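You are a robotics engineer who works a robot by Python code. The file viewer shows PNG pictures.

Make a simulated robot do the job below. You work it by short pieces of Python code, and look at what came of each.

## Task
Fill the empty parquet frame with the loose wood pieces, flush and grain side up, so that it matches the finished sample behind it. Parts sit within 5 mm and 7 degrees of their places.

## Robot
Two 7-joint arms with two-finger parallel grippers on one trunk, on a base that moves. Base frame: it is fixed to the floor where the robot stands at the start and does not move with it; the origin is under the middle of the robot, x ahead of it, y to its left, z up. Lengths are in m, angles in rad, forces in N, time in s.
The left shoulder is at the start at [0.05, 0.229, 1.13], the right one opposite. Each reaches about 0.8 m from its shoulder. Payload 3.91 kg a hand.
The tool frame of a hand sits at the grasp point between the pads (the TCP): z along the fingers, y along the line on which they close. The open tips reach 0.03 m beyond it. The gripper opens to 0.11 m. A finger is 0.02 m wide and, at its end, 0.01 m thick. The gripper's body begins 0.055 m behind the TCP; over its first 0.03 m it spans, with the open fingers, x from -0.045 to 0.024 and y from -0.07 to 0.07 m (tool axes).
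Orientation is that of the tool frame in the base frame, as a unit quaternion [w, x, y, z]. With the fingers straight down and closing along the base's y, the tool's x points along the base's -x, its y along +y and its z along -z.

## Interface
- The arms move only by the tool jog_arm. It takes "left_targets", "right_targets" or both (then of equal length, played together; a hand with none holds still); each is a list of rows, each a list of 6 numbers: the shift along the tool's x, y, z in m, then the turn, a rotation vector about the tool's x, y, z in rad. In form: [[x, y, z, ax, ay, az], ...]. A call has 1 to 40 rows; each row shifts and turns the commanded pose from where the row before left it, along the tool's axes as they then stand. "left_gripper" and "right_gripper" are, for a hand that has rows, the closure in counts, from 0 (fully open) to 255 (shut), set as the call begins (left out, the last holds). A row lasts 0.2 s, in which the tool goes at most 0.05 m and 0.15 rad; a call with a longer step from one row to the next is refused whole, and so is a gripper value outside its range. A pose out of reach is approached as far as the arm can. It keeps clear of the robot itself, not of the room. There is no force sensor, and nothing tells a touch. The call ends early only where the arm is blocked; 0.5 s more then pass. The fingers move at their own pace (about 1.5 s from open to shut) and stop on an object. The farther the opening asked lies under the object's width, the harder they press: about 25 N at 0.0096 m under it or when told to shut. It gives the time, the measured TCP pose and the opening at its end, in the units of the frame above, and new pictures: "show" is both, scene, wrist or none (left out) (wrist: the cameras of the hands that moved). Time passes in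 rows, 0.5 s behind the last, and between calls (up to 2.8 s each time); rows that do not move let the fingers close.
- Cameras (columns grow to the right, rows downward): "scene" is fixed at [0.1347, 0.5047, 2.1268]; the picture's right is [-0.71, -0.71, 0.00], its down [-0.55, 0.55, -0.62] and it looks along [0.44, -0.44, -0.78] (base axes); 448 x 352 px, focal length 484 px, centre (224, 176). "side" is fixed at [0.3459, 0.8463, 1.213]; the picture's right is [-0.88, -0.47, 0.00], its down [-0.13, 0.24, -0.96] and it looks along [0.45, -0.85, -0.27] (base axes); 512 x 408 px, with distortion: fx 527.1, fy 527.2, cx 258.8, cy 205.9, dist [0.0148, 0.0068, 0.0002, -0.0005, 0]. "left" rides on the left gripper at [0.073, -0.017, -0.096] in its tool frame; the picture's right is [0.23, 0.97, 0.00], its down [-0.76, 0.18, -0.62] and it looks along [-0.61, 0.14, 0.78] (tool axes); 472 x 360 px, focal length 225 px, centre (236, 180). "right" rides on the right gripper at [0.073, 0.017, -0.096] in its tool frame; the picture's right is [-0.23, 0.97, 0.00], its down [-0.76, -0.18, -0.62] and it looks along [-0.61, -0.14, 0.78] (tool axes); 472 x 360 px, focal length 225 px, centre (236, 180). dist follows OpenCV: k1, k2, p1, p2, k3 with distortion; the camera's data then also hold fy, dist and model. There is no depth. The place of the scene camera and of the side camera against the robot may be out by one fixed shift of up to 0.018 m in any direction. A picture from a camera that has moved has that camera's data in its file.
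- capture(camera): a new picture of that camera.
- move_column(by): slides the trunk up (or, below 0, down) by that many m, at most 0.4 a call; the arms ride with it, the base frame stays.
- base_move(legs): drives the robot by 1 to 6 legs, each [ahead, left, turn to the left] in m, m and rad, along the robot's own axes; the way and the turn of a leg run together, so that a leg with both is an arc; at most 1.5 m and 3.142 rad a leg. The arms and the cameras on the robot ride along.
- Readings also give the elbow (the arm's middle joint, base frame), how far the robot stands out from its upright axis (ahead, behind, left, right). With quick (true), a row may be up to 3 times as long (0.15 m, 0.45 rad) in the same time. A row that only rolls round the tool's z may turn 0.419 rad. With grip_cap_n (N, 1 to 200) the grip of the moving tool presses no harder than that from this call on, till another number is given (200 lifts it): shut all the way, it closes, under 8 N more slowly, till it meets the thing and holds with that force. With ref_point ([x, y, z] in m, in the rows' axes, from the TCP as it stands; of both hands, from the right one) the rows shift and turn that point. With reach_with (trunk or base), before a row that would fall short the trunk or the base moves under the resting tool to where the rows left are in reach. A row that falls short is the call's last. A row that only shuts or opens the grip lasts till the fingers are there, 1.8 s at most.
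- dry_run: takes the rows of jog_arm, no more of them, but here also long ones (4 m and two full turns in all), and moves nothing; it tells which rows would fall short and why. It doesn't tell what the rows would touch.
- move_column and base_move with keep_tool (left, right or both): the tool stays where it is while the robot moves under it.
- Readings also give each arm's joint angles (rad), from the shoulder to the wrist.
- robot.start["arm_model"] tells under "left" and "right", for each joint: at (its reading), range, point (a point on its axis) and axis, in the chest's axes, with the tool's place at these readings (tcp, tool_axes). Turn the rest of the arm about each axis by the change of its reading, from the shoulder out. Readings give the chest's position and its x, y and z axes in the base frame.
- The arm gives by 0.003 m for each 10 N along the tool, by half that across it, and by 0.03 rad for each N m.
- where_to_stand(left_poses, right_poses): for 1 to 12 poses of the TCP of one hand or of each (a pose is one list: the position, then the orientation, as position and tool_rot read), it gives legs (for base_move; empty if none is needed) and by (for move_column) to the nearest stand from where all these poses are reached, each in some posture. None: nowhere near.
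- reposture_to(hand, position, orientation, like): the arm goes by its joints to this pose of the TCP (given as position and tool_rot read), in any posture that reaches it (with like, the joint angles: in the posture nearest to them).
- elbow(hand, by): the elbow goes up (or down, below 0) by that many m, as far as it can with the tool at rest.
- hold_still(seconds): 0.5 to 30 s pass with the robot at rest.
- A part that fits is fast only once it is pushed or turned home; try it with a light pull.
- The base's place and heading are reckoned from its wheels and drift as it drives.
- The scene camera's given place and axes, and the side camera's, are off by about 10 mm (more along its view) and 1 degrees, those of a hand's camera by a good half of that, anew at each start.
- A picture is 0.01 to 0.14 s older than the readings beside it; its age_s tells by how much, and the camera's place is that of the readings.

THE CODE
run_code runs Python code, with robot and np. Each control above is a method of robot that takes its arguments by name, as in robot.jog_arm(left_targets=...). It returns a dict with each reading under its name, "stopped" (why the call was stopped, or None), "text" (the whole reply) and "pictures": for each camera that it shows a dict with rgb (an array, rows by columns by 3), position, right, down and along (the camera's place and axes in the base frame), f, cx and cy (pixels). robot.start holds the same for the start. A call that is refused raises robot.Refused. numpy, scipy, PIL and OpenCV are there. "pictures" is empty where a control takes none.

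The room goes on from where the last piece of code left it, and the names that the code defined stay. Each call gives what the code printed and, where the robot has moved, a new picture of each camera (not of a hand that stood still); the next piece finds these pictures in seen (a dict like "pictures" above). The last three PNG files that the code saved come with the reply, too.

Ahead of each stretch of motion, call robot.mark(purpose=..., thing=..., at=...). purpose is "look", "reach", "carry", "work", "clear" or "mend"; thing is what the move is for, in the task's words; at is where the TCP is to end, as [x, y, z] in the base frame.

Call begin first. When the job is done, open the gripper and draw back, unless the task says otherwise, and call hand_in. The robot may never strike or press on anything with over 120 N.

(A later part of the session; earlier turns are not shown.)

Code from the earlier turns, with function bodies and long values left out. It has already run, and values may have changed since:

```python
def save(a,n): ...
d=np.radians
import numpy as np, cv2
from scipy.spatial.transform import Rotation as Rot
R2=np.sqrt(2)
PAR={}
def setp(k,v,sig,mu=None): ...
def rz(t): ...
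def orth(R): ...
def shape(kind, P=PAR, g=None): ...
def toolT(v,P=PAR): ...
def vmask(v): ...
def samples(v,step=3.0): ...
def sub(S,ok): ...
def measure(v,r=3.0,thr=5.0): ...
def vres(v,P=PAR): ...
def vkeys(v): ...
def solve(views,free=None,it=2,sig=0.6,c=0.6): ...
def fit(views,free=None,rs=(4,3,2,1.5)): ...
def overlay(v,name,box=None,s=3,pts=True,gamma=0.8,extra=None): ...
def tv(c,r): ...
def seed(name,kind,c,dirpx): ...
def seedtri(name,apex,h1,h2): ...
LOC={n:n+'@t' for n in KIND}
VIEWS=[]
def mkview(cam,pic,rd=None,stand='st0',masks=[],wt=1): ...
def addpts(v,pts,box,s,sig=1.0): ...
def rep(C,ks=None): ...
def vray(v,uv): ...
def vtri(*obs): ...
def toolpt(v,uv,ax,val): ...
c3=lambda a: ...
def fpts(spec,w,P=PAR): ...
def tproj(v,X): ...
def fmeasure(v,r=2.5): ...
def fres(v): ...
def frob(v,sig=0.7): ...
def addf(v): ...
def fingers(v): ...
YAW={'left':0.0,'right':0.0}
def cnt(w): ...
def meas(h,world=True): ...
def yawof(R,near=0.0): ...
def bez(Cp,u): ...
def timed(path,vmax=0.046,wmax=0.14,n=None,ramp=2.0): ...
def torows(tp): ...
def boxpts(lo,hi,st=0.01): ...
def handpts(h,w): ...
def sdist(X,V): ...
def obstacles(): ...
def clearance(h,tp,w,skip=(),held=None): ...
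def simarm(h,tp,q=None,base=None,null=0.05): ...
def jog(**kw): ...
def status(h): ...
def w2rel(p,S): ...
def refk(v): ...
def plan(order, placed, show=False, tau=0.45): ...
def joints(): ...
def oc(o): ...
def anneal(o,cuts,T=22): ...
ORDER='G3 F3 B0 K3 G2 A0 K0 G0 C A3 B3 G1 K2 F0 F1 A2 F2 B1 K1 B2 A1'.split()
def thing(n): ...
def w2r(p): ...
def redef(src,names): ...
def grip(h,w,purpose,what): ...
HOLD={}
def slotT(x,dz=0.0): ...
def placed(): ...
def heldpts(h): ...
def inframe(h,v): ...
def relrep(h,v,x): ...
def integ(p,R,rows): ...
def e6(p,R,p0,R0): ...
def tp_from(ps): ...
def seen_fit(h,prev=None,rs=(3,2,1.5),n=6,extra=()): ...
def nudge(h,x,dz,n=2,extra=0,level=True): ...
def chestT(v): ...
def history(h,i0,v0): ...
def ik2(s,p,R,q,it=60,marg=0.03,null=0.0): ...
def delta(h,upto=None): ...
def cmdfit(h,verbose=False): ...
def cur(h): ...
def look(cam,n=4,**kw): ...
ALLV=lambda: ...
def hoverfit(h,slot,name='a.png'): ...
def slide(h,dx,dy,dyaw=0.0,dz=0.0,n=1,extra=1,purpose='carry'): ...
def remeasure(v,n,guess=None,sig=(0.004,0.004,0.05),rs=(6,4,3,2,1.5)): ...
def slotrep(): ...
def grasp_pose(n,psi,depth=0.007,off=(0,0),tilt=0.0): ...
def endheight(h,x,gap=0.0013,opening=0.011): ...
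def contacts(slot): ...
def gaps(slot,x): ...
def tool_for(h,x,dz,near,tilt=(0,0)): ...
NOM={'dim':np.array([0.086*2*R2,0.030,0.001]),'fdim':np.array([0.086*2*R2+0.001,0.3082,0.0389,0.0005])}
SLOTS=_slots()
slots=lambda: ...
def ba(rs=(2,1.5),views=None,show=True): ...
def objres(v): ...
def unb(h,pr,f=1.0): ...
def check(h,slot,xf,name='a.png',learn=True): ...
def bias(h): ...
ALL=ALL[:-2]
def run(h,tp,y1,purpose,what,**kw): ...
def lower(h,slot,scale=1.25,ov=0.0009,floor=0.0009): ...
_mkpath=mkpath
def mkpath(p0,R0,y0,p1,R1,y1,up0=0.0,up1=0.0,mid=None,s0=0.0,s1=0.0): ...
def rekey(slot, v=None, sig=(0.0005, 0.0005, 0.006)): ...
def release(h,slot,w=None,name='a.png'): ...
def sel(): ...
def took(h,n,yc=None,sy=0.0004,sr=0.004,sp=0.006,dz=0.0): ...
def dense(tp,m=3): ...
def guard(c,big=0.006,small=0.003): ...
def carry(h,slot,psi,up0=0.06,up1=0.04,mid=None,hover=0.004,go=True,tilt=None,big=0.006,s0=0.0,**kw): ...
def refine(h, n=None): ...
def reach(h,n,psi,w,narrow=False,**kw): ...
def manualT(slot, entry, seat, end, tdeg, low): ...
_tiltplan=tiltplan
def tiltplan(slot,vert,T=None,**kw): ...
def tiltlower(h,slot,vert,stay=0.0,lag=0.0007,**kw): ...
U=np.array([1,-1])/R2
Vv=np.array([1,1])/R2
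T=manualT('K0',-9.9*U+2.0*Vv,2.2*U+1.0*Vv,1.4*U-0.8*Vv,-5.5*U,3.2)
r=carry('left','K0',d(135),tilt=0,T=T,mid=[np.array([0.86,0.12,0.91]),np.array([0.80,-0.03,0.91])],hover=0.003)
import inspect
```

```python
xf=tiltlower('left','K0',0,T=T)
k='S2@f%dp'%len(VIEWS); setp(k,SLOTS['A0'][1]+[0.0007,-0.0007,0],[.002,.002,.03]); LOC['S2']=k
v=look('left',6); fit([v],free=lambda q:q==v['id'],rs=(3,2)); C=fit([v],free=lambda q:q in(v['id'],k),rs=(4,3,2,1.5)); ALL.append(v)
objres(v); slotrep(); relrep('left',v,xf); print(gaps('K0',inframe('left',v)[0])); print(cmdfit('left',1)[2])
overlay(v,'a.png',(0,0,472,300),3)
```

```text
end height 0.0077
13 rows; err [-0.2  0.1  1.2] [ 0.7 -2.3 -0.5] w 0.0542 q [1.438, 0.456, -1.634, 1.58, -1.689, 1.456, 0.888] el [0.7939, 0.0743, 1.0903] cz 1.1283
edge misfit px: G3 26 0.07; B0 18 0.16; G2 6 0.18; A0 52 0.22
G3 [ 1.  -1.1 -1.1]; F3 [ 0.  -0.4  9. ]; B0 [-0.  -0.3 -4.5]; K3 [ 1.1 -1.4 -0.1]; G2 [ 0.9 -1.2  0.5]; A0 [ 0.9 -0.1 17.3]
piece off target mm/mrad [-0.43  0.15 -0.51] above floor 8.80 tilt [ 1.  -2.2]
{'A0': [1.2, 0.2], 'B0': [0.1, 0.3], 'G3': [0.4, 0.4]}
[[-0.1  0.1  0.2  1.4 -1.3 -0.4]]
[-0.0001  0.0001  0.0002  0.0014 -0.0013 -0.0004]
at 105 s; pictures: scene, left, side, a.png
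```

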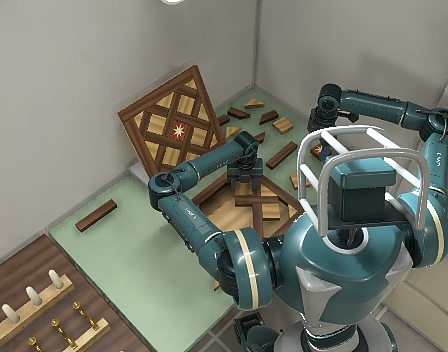

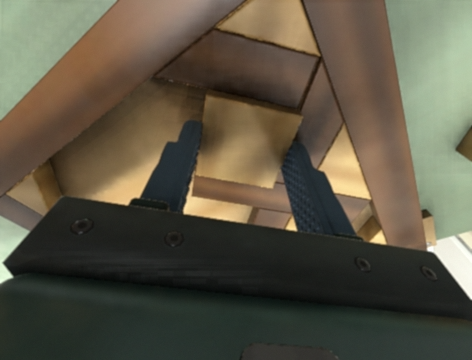

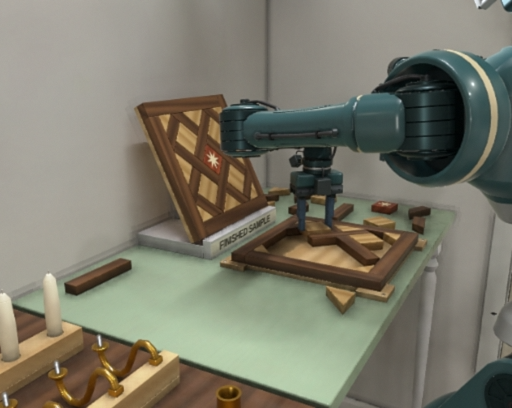

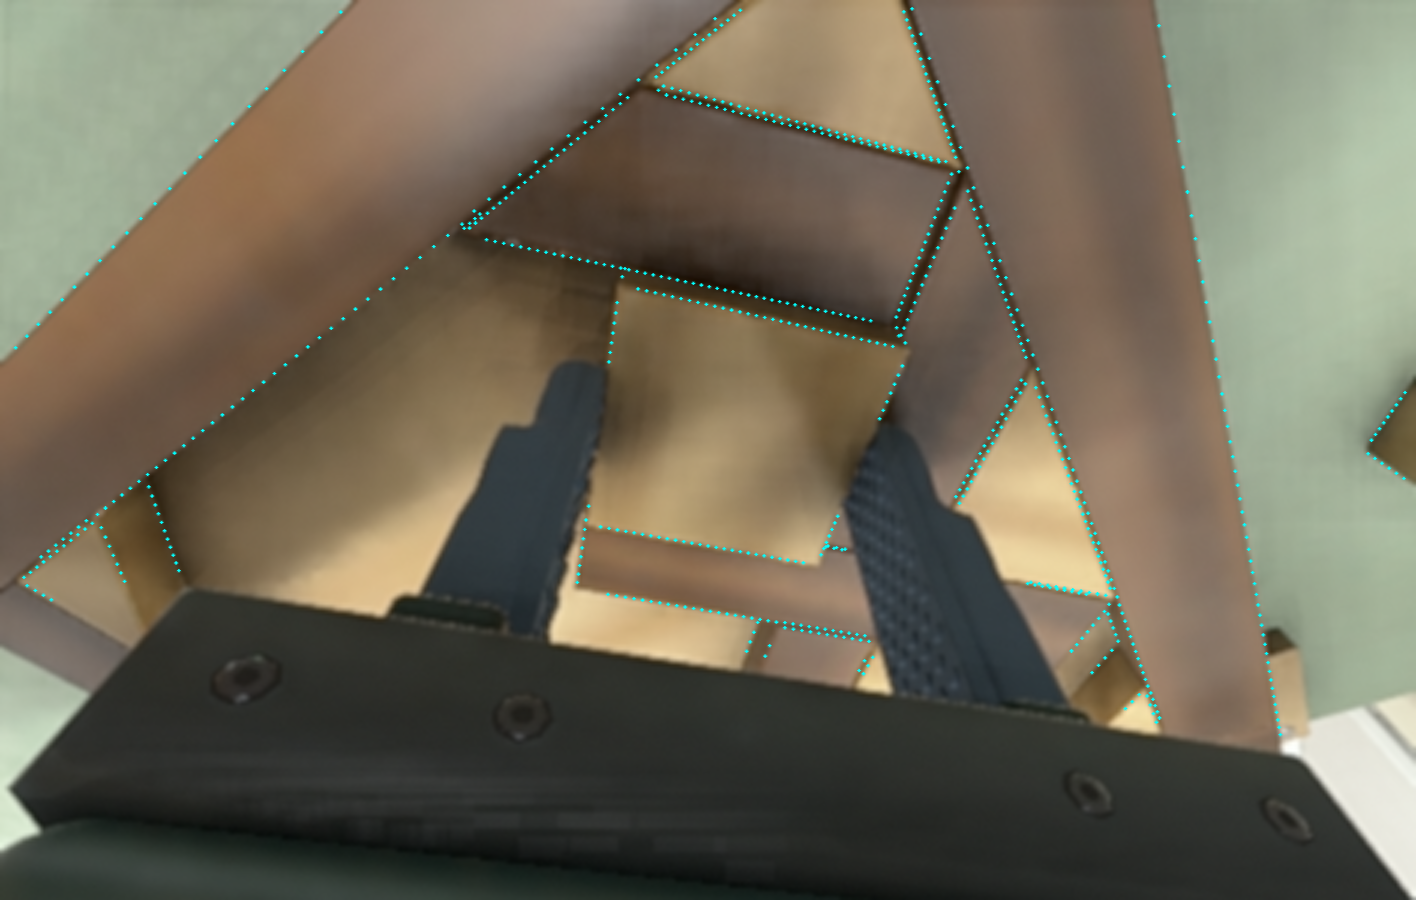

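```python
robot.mark(purpose='clear',thing='square wood piece',at=[float(x) for x in cur('left')[0]])
v=release('left','K0')
```

```text
t 106.0 w 0.0642 [0.7802, -0.2221, 0.8613]
K0 moved on release [0.16 0.22 0.35]
edge misfit px: G3 34 0.09; B0 18 0.09; G2 5 0.17; A0 37 0.33; K0 20 0.18
G3 [ 1.4 -0.8 -1.5]; F3 [ 0.  -0.4  9. ]; B0 [ 0.  -0.2 -4.4]; K3 [ 1.1 -1.4 -0.1]; G2 [ 0.9 -1.2  0.5]; A0 [ 0.7 -0.  16.2]; K0 [ 0.2 -1.2 -0.2]
at 106 s; pictures: scene, left, side, a.png
```

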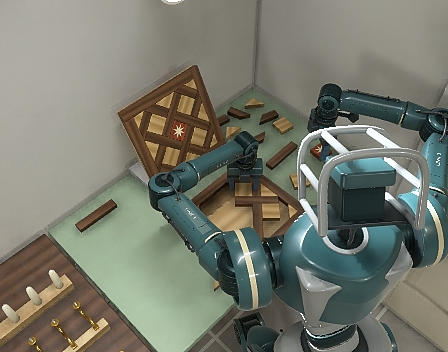

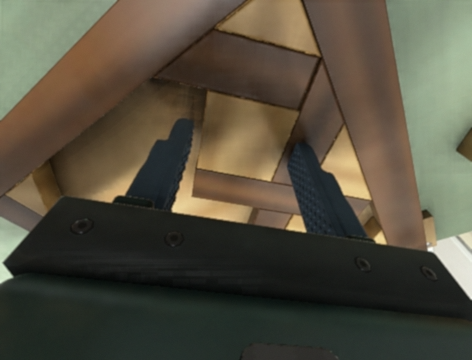

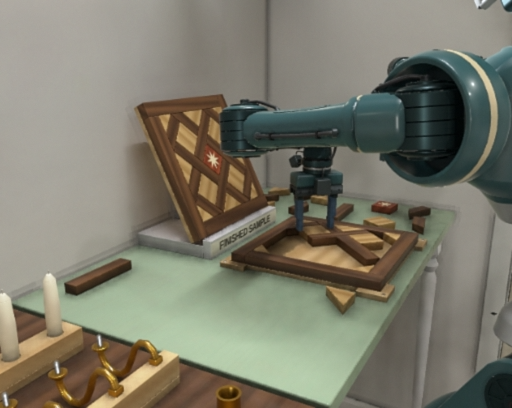

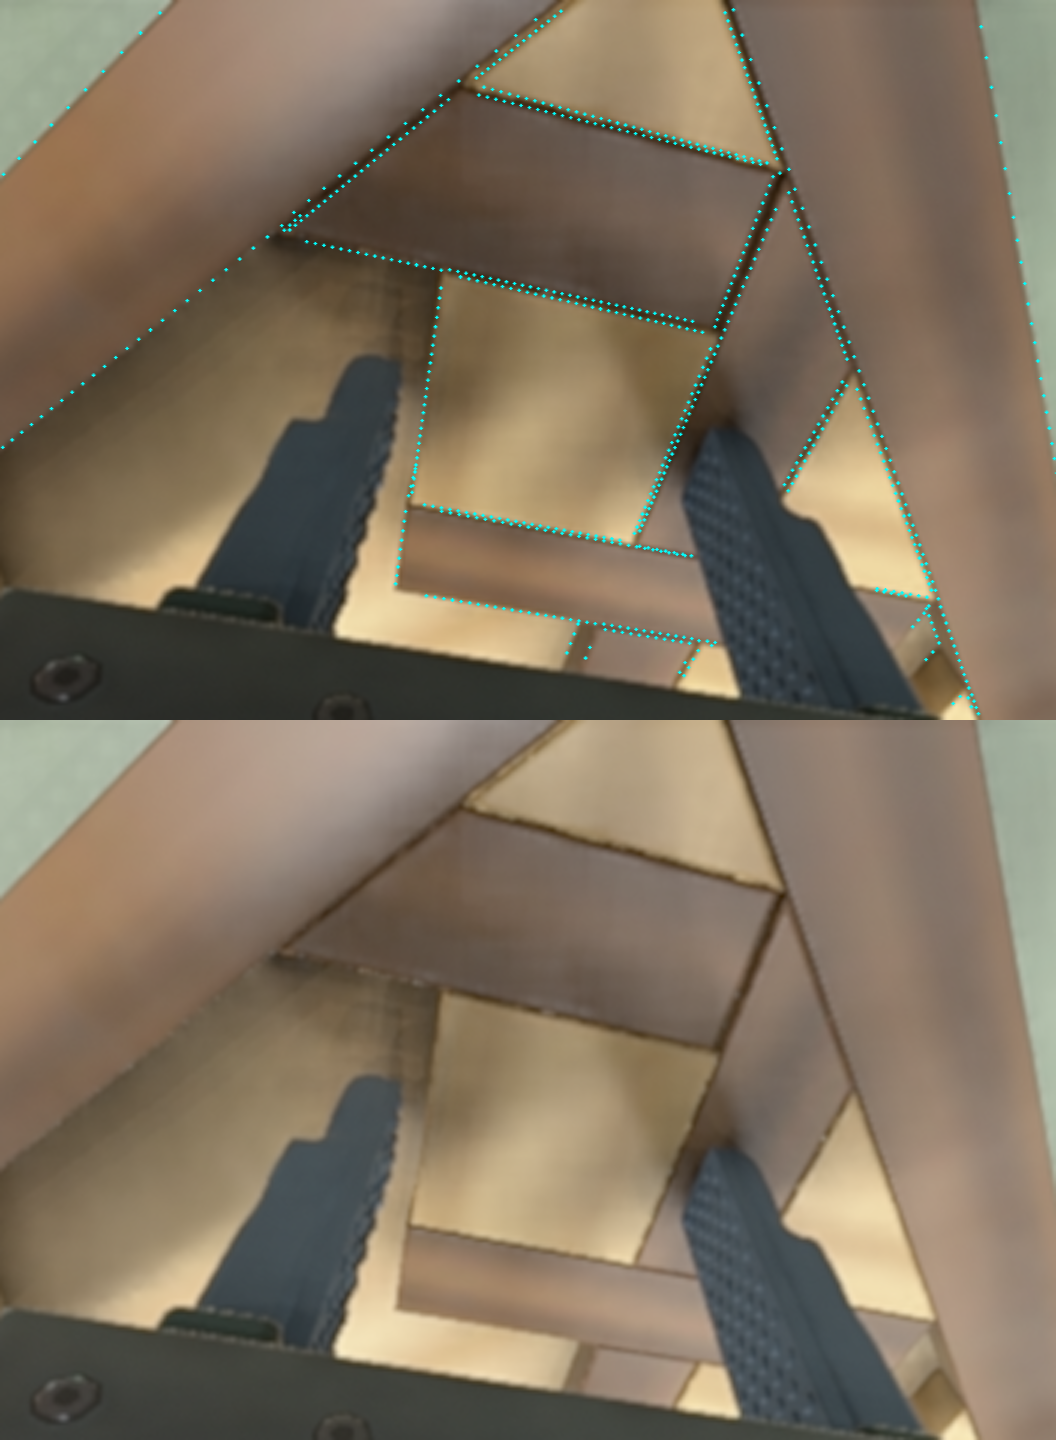

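```python
for n in LOC: print(n,LOC[n],np.round(PAR[LOC[n]][:2],4),np.round(np.degrees(PAR[LOC[n]][2]),1))
```

```text
L1 L1@t [1.0529 0.1777] -90.9
L2 L2@f51 [-0.0599 -0.0012] 135.0
L3 L3@f64m124 [ 0.0014 -0.0616] -135.1
L4 L4@t [ 0.7943 -0.4363] -88.9
Q1 Q1@f64 [ 0.061 -0.062] -45.0
Q2 Q2@f51m98 [-0.0597 -0.0622] -135.0
Q3 Q3@t [ 0.8862 -0.5495] -98.9
Q4 Q4@t [ 0.677  -0.3923] -122.3
ST ST@t [ 0.706  -0.5476] -96.7
T1 T1@f54m104 [ 0.     -0.1022] 0.5
T2 T2@t [0.6111 0.0519] 132.9
T3 T3@t [ 1.0072 -0.3926] -93.2
T4 T4@t [ 1.0476 -0.5634] -127.2
S1 S1@f64m126 [ 0.0304 -0.0914] 134.8
S2 S2@f64m125 [ 0.0919 -0.0913] -134.1
S3 S3@t [ 0.9081 -0.4183] 77.6
S4 S4@t [ 0.9533 -0.5547] -106.3
S5 S5@t [ 1.0594 -0.4734] 15.5
S6 S6@t [ 0.5912 -0.441 ] -80.8
S7 S7@t [ 0.6126 -0.5511] -117.9
S8 S8@t [ 1.0681 -0.4066] -99.3
at 106 s; pictures: none, as the robot has not moved
```

```python
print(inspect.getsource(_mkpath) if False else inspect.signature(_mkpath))
for mid in ([[0.80,0.02,0.95],[0.93,0.2,0.95]],[[0.78,0.17,0.96]]):
    try:
        tp=reach('left','L1',d(89),None,mid=mid,go=False)
        print(len(tp[0])); print(np.round(tp[0][::2],3)); print(robot.dry_run(left_targets=torows(tp))['text'])
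    except Exception as e: print('ERR',e)
```

```text
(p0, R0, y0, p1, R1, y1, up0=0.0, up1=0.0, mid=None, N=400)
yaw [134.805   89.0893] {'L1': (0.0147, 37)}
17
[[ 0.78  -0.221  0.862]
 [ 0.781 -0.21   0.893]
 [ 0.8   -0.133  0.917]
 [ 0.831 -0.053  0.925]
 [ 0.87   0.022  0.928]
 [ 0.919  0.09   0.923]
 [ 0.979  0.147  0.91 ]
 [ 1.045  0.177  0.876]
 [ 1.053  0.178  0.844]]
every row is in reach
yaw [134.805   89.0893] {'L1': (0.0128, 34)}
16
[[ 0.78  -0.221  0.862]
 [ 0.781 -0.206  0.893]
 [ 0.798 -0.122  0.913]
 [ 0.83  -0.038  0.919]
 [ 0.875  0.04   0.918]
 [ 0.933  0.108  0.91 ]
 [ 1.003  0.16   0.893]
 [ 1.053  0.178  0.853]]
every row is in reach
at 106 s; pictures: scene, side
```

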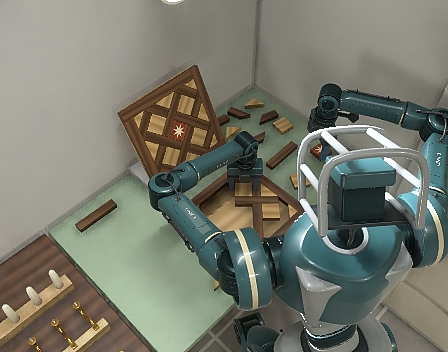

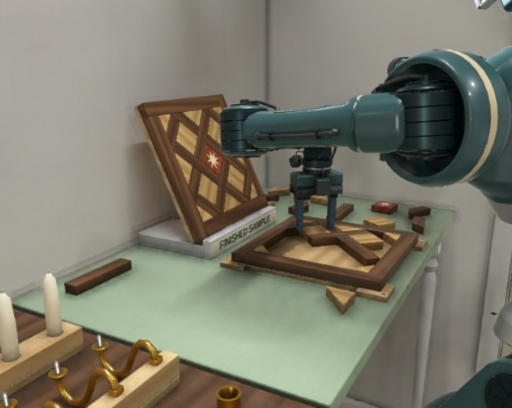

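```python
v=reach('left','L1',d(89),None,mid=[[0.80,0.02,0.95],[0.93,0.2,0.95]])
if v is not None:
    C=fit([v],free=lambda q:q in(v['id'],LOC['L1']),rs=(6,4,2.5,1.5)); print(PAR[LOC['L1']])
    p1,R1,y1=grasp_pose('L1',d(89),depth=0.006); Rt,pt=toolT(v); print(np.round(Rt.T@(pt-p1)*1000,1),np.round(Rot.from_matrix(R1.T@Rt).as_rotvec()*1000,1)); overlay(v,'b.png',(0,0,472,260),3)
```

```text
yaw [134.805   89.0893] {'L1': (0.0147, 37)}
16 rows; err [0.9 1.  0.7] [-1.4  1.4  3.7] w 0.0642 q [1.36, 1.026, -1.571, 0.803, -1.52, 1.365, -1.271] el [0.7681, 0.2486, 1.0954] cz 1.133
off grasp (tool axes) [-1.1  0.3 -1.2] [-0.9  2.  -4.6] res 0.80
CHECK
at 110 s; pictures: scene, left, side, b.png
```

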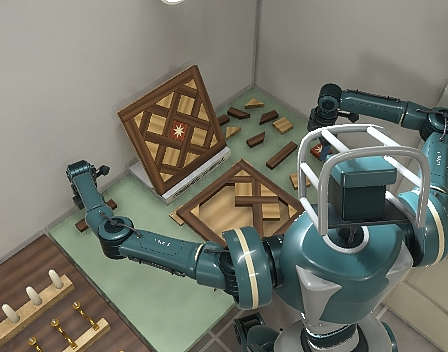

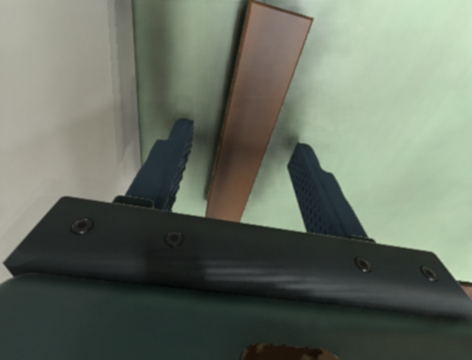

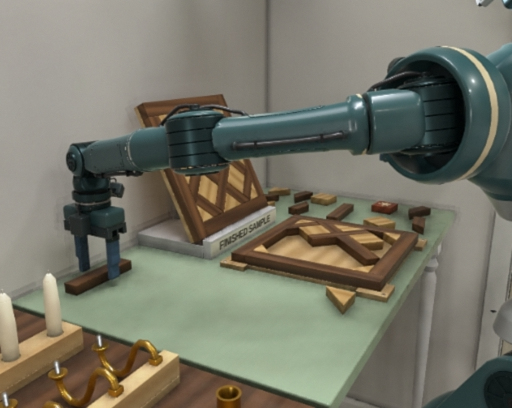

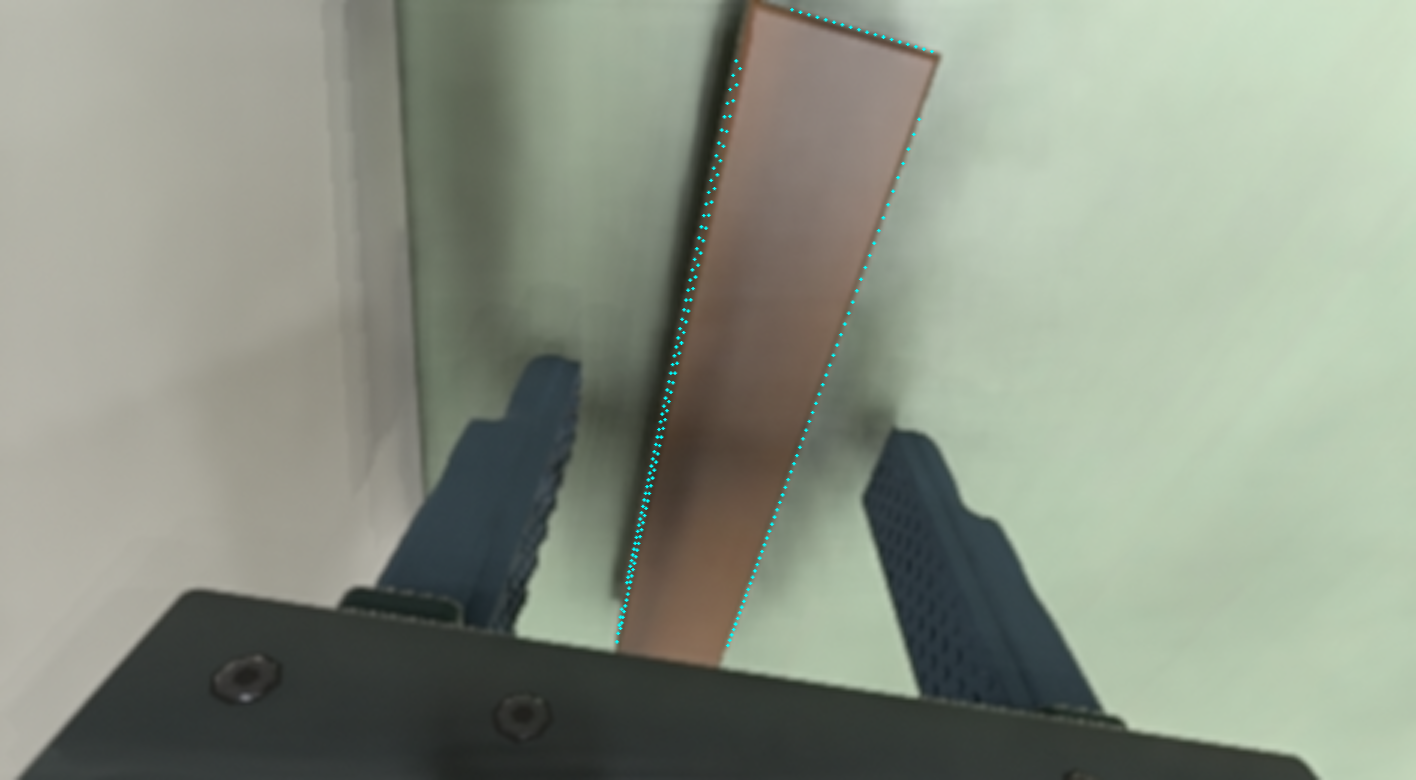

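```python
v=ALL[-1]; k='L1@t2'; setp(k,PAR[LOC['L1']],[0.004,0.004,0.03]); old=LOC['L1']; LOC['L1']=k; v['objs']=[k if q==old else q for q in v['objs']]
PAR[v['id']]=PAR[v['id']]*0
fit([v],free=lambda q:q in(k,),rs=(6,4,2.5)); C=fit([v],free=lambda q:q in(v['id'],k),rs=(2.5,1.5)); print(PAR[k],PAR[v['id']],np.median(np.abs(vres(v))))
p1,R1,y1=grasp_pose('L1',d(89),depth=0.006); Rt,pt=toolT(v); e=Rt.T@(pt-p1); print(np.round(e*1000,1),np.round(Rot.from_matrix(R1.T@Rt).as_rotvec()*1000,1))
if abs(e[2])<0.002 and np.abs(e[:2]).max()<0.005:
    grip('left',0.020,'reach',thing('L1')); v=took('left','L1'); overlay(v,'b.png',(0,0,472,260),3); print(np.median(np.abs(vres(v))))
```

```text
[ 1.0533  0.177  -1.5887] [-0.  0. -0. -0.  0.  0.] 0.7415879822318902
[-1.2  0.4 -1.1] [-0.8  2.3 -6. ]
t 110.6 w 0.0285 [1.0554, 0.1769, 0.8442]
in hand [0.0007 0.0001 0.0266 0.0002 0.0028 0.0045] from [0.0011 0.     0.0267] +- [0.0001 0.0002 0.0005 0.004  0.0054 0.0019]
0.1617172326305345
at 111 s; pictures: scene, left, side, b.png
```

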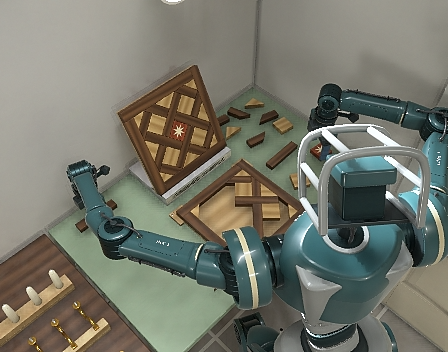

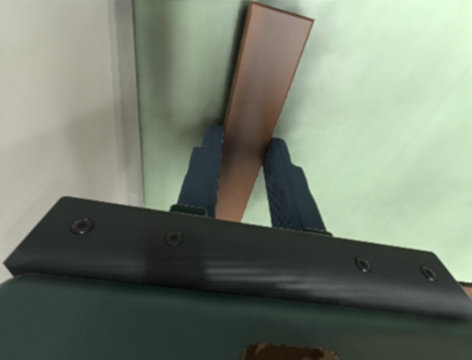

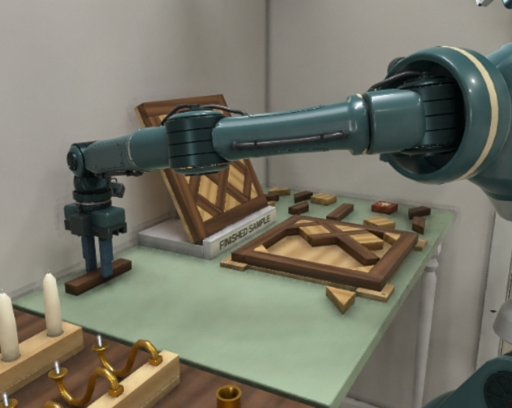

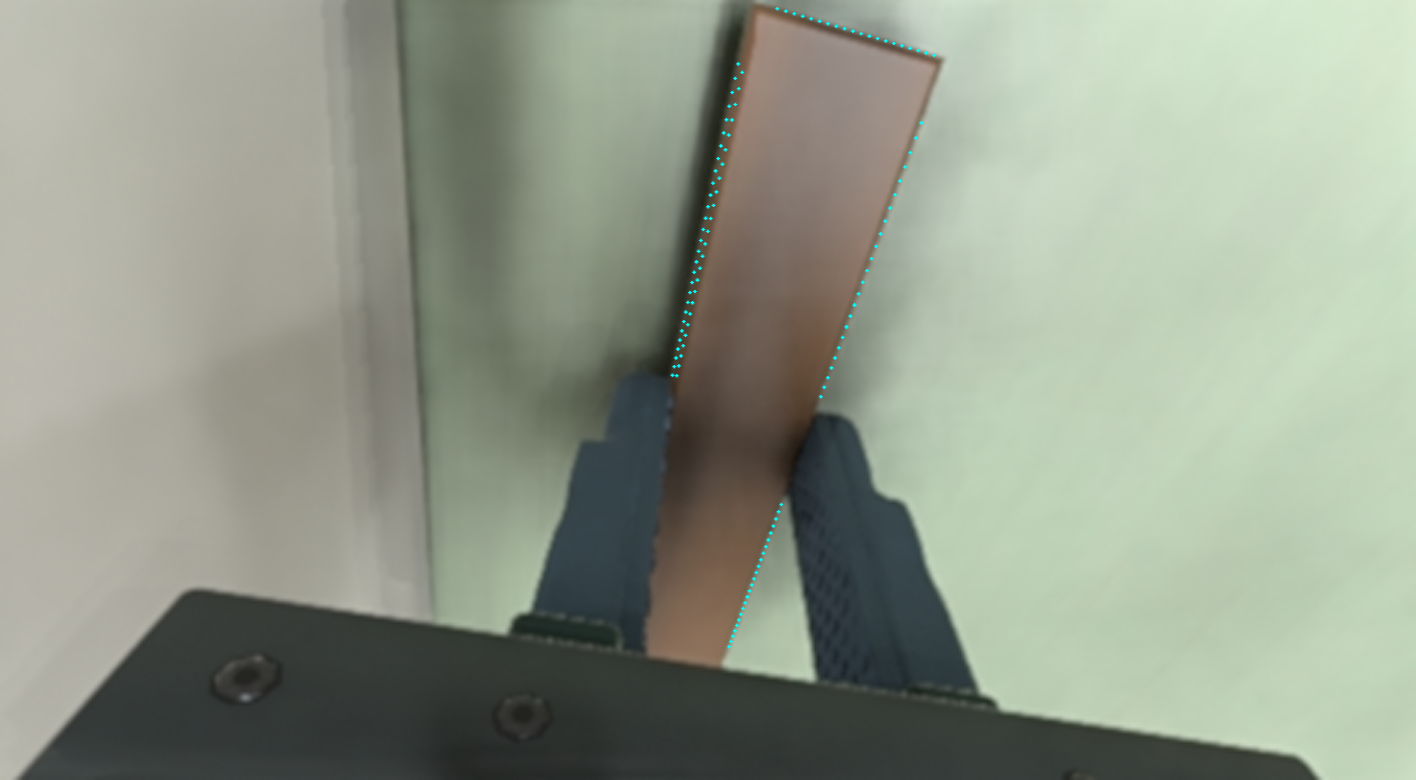

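```python
import cv2
ims=[]
for n in('L3','L2','L1'):
    vs=[u for u in ALL if any(k.startswith(n+'@h') for k in u['objs']) and u['cam']=='left']
    u=vs[0]; print(n,u['id'],u.keys() if n=='L1' else '')
    ims.append(overlay(u,None,(160,0,340,230),3,pts=False))
save(np.hstack(ims),'a.png')
sv=robot.capture(camera='scene')['pictures']['scene']['rgb']
save(cv2.resize(sv[80:330,60:340],None,fx=4,fy=4,interpolation=cv2.INTER_CUBIC),'b.png')
```

```text
L3 v11 
L2 v47 
L1 v66 dict_keys(['cam', 'rgb', 'f', 'cx', 'cy', 'id', 'stand', 'masks', 'wt', 'pc', 'Rc', 'pr', 'Rr', 'q', 'chest', 'chestR', 'R', 'p', 'w', 'objs', 'rdid', 'rd', 'spl', 'S'])
at 111 s; pictures: a.png, b.png
```

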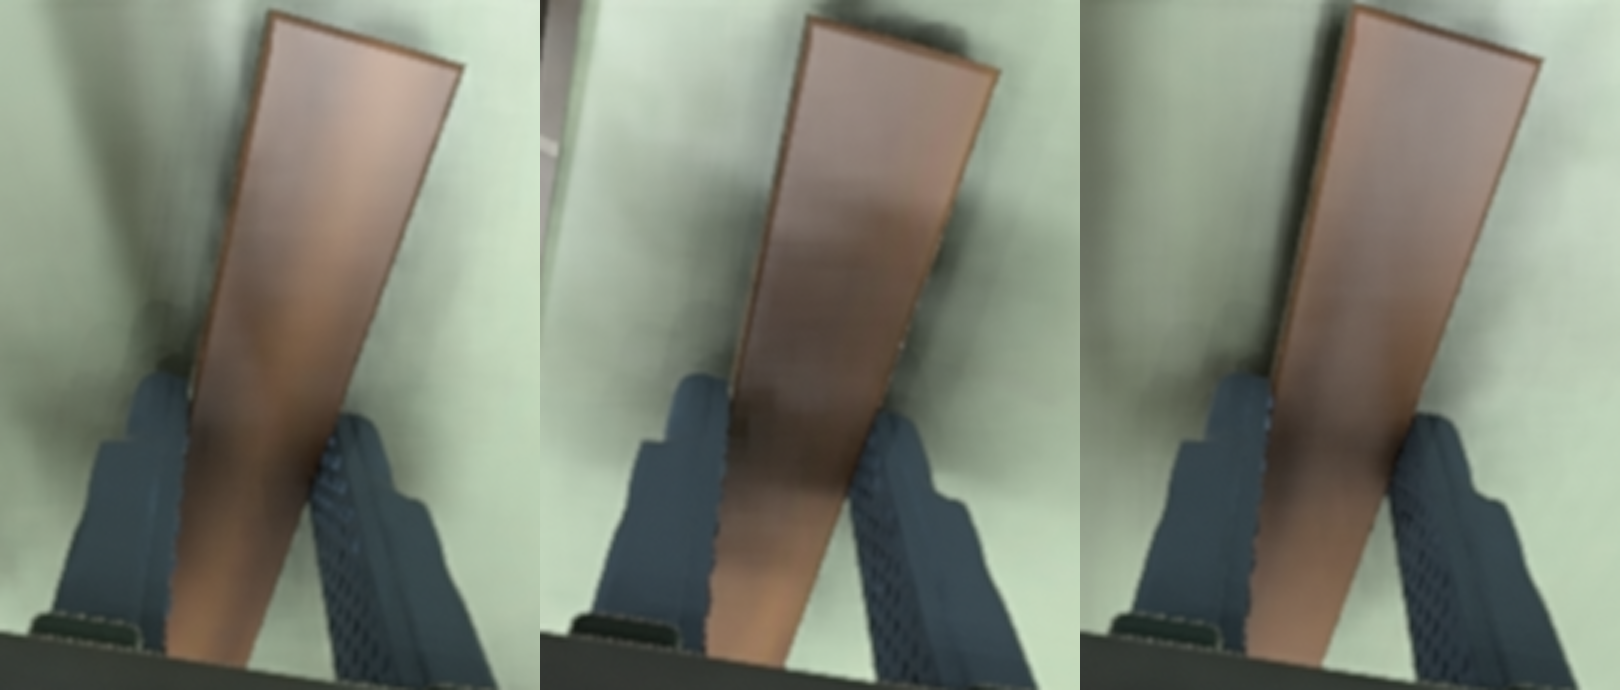

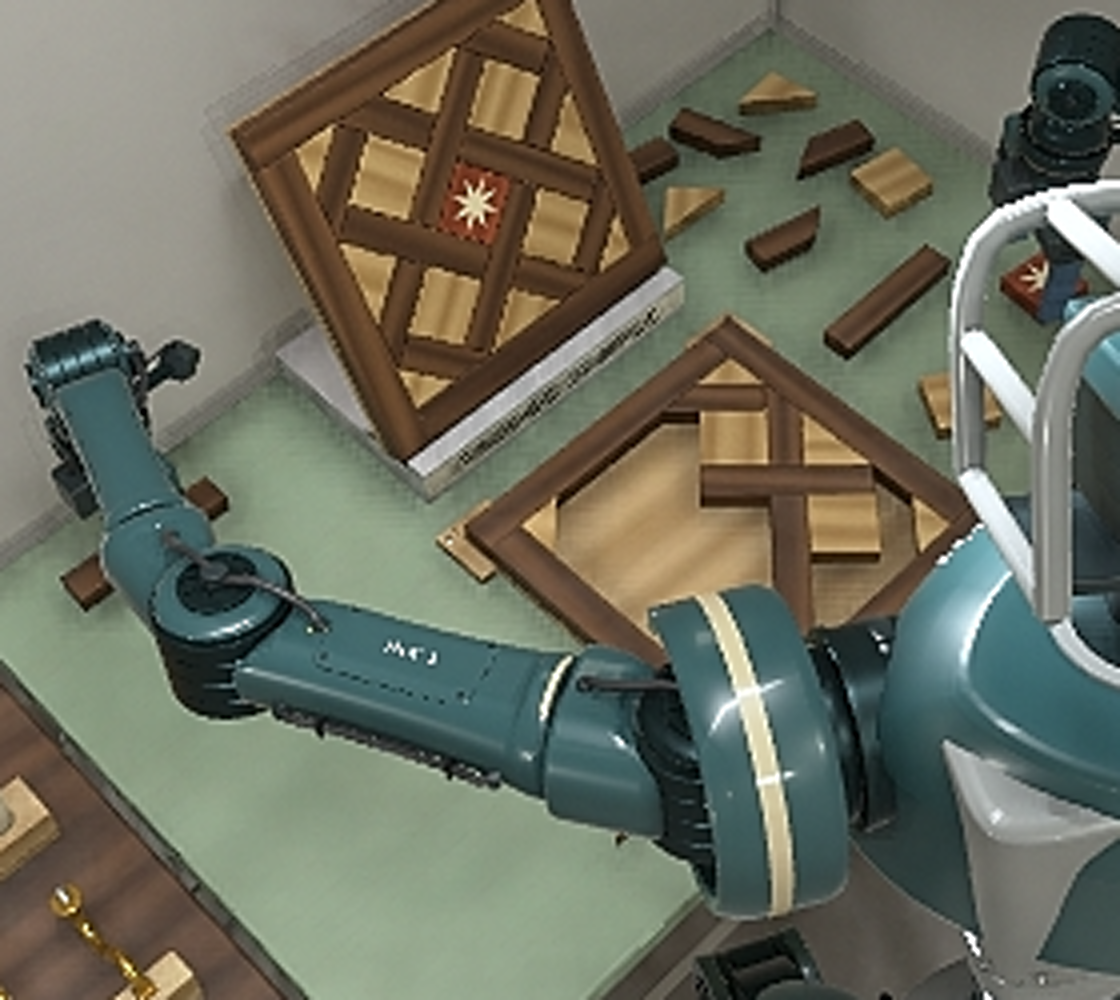

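```python
out,_=plan(ORDER,placed(),'G0'); xi,xf,cl=out['G0']; print(np.round((xi-SLOTS['G0'][1])*1000,1),np.round((xf-SLOTS['G0'][1])*1000,1),cl,gaps('G0',xi),gaps('G0',xf))
mid=[[0.93,0.2,0.93],[0.80,0.02,0.93]]
tp=carry('left','G0',d(135),mid=mid,go=False); print(np.round(tp[0][::2],3))
r=carry('left','G0',d(135),mid=mid)
if r is not None and not r['stopped']:
    v=hoverfit('left','G0'); refine('left'); out,_=plan(ORDER,placed(),'G0'); xi,xf,cl=out['G0']; relrep('left',v,xf+(xi-xf)*1.25); print(gaps('G0',inframe('left',v)[0]))
```

```text
G0 end [ 0.08 -0.32 -0.23] slide [ 0.34 -2.75  0.13] clear 1.83
[-0.3  2.4 -9. ] [ 0.1 -0.3 -5.8] 1.8251398049236887 {'K0': [3.1, 2.6], 'A0': [3.1, 2.4], 'G3': [2.2, 2.0], 'w0': [1.8, 1.8]} {'K0': [1.5, 1.2], 'A0': [0.9, 0.2], 'G3': [0.5, 0.4], 'w0': [1.4, 1.4]}
G0 end [ 0.08 -0.32 -0.23] slide [ 0.34 -2.75  0.13] clear 1.83
yaw [ 89.0893 134.6182] {'frame0': (0.01, 39), 'L3': (0.01, 39), 'Q1': (0.01, 39), 'S2': (0.01, 39)}
[[ 1.053  0.178  0.845]
 [ 1.047  0.178  0.881]
 [ 0.976  0.148  0.912]
 [ 0.91   0.09   0.919]
 [ 0.855  0.02   0.921]
 [ 0.812 -0.058  0.919]
 [ 0.782 -0.139  0.905]
 [ 0.779 -0.155  0.877]]
G0 end [ 0.08 -0.32 -0.23] slide [ 0.34 -2.75  0.13] clear 1.83
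yaw [ 89.0893 134.6182] {'frame0': (0.01, 39), 'L3': (0.01, 39), 'Q1': (0.01, 39), 'S2': (0.01, 39)}
14 rows; err [-1.2  0.1 -1.4] [ 0.1 -4.9 -0.8] w 0.0285 q [1.442, 0.674, -1.627, 1.817, -1.707, 1.464, 0.902] el [0.7978, 0.1433, 1.0996] cz 1.1335
in hand [0.0008 0.     0.0265 0.0002 0.0035 0.0046] res held 0.34 rest 0.37
[[-0.1  0.5 -0.4  1.  -3.4  0.3]]
G3 [ 1.2 -0.7 -2.7]; F3 [ 0.  -0.4  6. ]; B0 [ 0.1 -0.3 -4.7]; K3 [ 1.1 -1.5 -1.3]; G2 [ 0.9 -1.2 -1.7]; A0 [ 0.6 -0.1 15. ]; K0 [ 0.2 -1.2  0. ]
G0 end [ 0.06 -0.42 -0.24] slide [ 0.34 -2.74  0.11] clear 1.83
piece off target mm/mrad [ 0.05  0.72 -0.23] above floor 21.49 tilt [-4.7 -0.6]
{'K0': [4.0, 3.5], 'A0': [4.1, 3.4], 'G3': [3.2, 3.0], 'w0': [1.9, 1.9]}
at 114 s; pictures: scene, left, side, a.png
```

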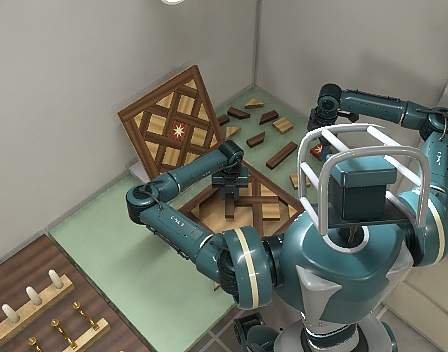

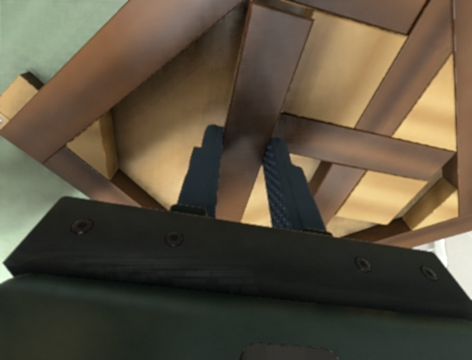

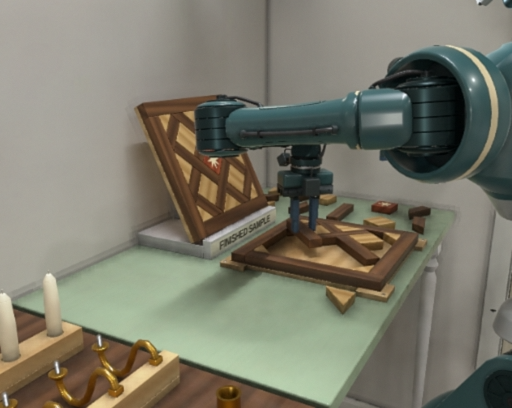

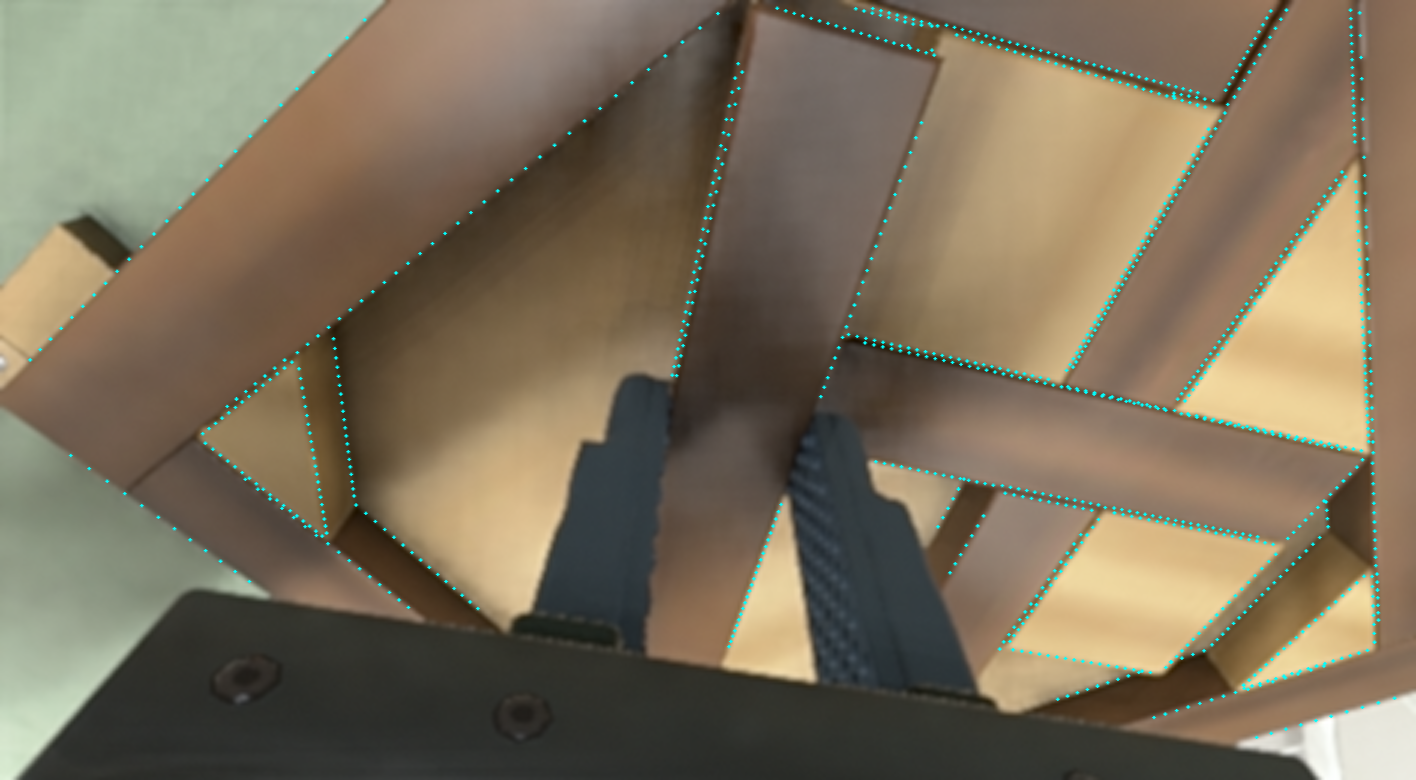

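```python
xf=lower('left','G0',scale=1.25,ov=0.0007); e=check('left','G0',xf)
```

```text
G0 end [ 0.06 -0.42 -0.24] slide [ 0.34 -2.74  0.11] clear 1.83
end height 0.0064 gaps entry {'K0': [3.5, 3.0], 'A0': [3.6, 2.9], 'G3': [2.7, 2.5], 'w0': [1.9, 1.9]} end {'K0': [1.4, 1.1], 'A0': [0.8, 0.2], 'G3': [0.5, 0.4], 'w0': [1.4, 1.4]}
6 rows; err [-0.8  0.2  1. ] [ 1.3 -2.4 -4.6] w 0.0285 q [1.417, 0.653, -1.637, 1.789, -1.726, 1.443, 0.901] el [0.7992, 0.1381, 1.0929] cz 1.1335
res held 0.08 rest 0.42
piece off target mm/mrad [-0.95 -0.41 -3.2 ] above floor 6.92 tilt [-1.1 -1.6]
[[-0.7  0.3  0.2  0.9 -3.3 -2.9]]
{'K0': [0.4, -0.1], 'A0': [1.3, 0.6], 'G3': [-0.4, -0.6], 'w0': [2.5, 2.5]}
at 115 s; pictures: scene, left, side, a.png
```

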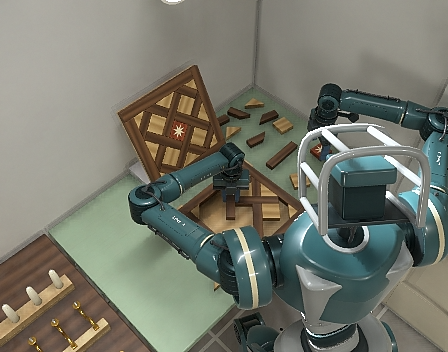

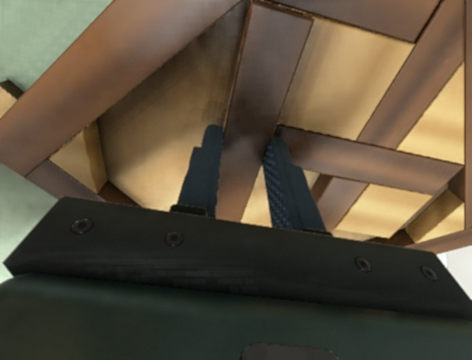

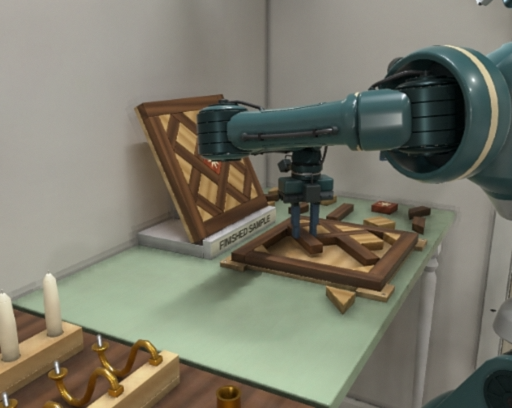

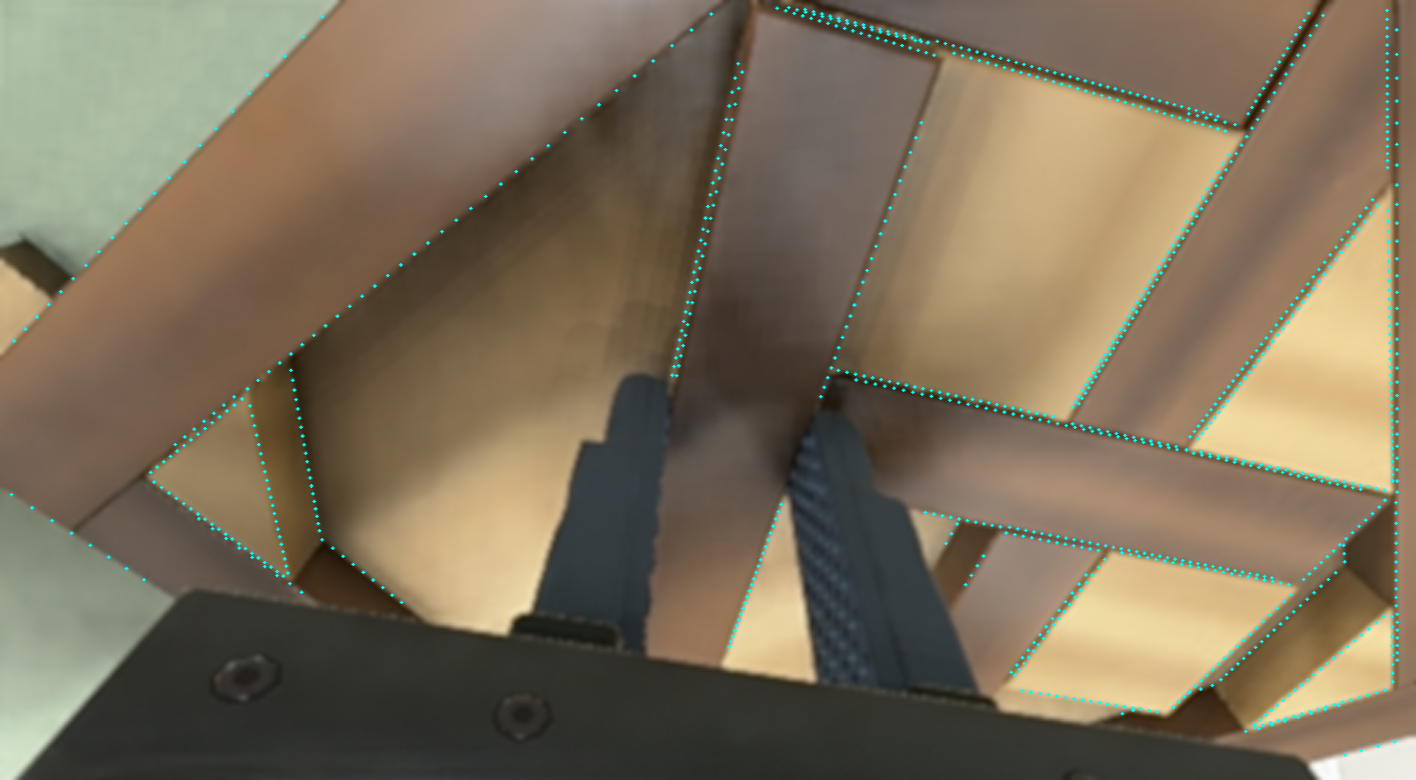

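```python
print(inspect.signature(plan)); P=placed(); print({k:np.round((P[k]-SLOTS[k][1])*1000,1) if np.ndim(P[k]) else P[k] for k in P})
a=inframe('left',ALL[-1])[0]
P2=dict(P); P2['G0']=a
for PP in (P,P2):
    out,_=plan(ORDER,PP)
    print({k:round(float(out[k][2]),2) for k in out})
print(gaps('C',SLOTS['C'][1]))
```

```text
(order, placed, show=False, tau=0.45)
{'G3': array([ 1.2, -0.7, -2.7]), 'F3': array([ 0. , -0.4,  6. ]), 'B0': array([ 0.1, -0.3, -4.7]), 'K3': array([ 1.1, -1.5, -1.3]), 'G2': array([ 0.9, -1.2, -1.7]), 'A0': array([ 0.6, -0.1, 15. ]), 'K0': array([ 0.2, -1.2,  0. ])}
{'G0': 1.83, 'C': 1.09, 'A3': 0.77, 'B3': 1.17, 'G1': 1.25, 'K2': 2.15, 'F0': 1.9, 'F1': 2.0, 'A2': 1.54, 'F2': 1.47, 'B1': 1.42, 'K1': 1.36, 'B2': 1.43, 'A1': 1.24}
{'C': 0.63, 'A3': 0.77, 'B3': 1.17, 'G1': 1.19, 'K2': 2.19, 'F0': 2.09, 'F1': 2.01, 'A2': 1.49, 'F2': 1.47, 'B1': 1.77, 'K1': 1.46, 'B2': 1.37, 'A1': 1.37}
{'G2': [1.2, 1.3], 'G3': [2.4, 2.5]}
at 115 s; pictures: none, as the robot has not moved
```

```python
slide('left',0.0010,0.0003); e=check('left','G0',xf,name=None,learn=False)
```

```text
2 rows; err [-1.7 -0.2  0.4] [-0.5 -1.3 -4.3] w 0.0285 q [1.417, 0.653, -1.637, 1.789, -1.724, 1.443, 0.899] el [0.7992, 0.1381, 1.0929] cz 1.1335
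res held 0.07 rest 0.43
piece off target mm/mrad [-1.12 -0.39 -3.82] above floor 6.68 tilt [-0.5 -1.4]
[[-1.6 -0.   0.   0.8 -2.4 -3.1]]
{'K0': [0.3, -0.3], 'A0': [1.4, 0.7], 'G3': [-0.5, -0.7], 'w0': [2.7, 2.7]}
at 116 s; pictures: scene, side
```

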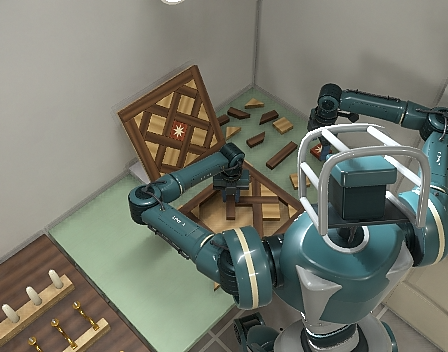

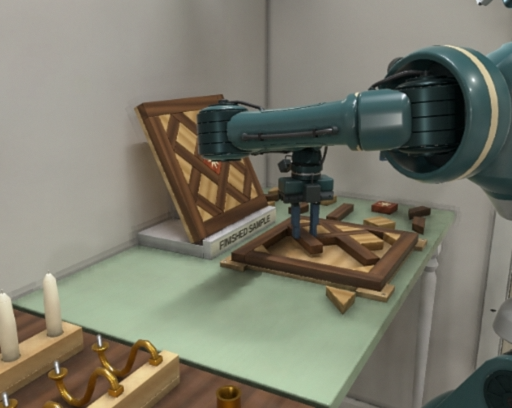

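```python
slide('left',0.0010,0.0002); e=check('left','G0',xf,name=None,learn=False)
```

```text
2 rows; err [-2.  -0.2  1.4] [-0.5 -1.  -3.9] w 0.0285 q [1.417, 0.654, -1.635, 1.784, -1.721, 1.443, 0.894] el [0.7992, 0.1381, 1.0929] cz 1.1335
res held 0.09 rest 0.47
piece off target mm/mrad [ 0.16 -0.45 -3.47] above floor 7.29 tilt [ 1.3 -1. ]
[[-1.1 -0.2  0.5  0.4 -0.7 -2.5]]
{'K0': [1.2, 0.6], 'A0': [0.5, -0.2], 'G3': [0.3, 0.1], 'w0': [1.4, 1.4]}
at 116 s; pictures: scene, side
```

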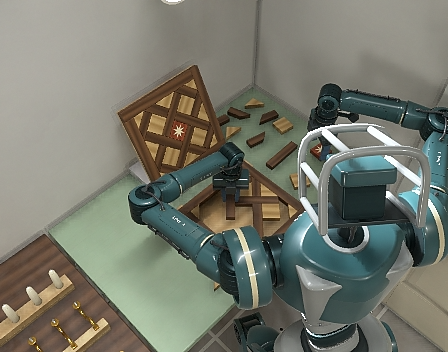

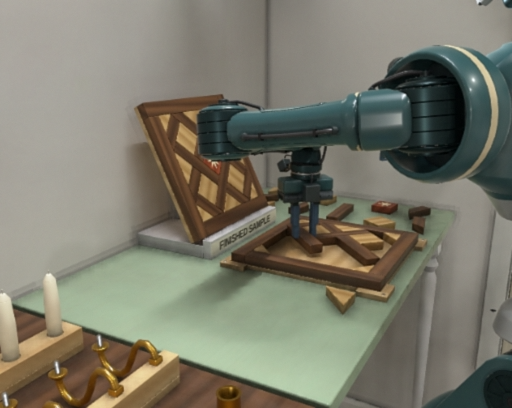

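```python
v=release('left','G0')
```

```text
t 116.9 w 0.0386 [0.7798, -0.16, 0.8619]
G0 moved on release [0.19 0.53 9.45]
edge misfit px: G3 21 0.34; B0 36 0.60; K3 24 0.40; A0 60 0.27; K0 68 0.18; G0 75 0.20
G3 [ 0.6 -1.3 -3.8]; F3 [ 0.  -0.4  6. ]; B0 [ 0.1 -0.3 -4.7]; K3 [ 1.1 -1.5 -1.3]; G2 [ 0.9 -1.2 -1.7]; A0 [ 0.6 -0.5  6.3]; K0 [ 0.1 -1.5  2.3]; G0 [ 0.4 -0.3 -0.1]
at 117 s; pictures: scene, left, side, a.png
```

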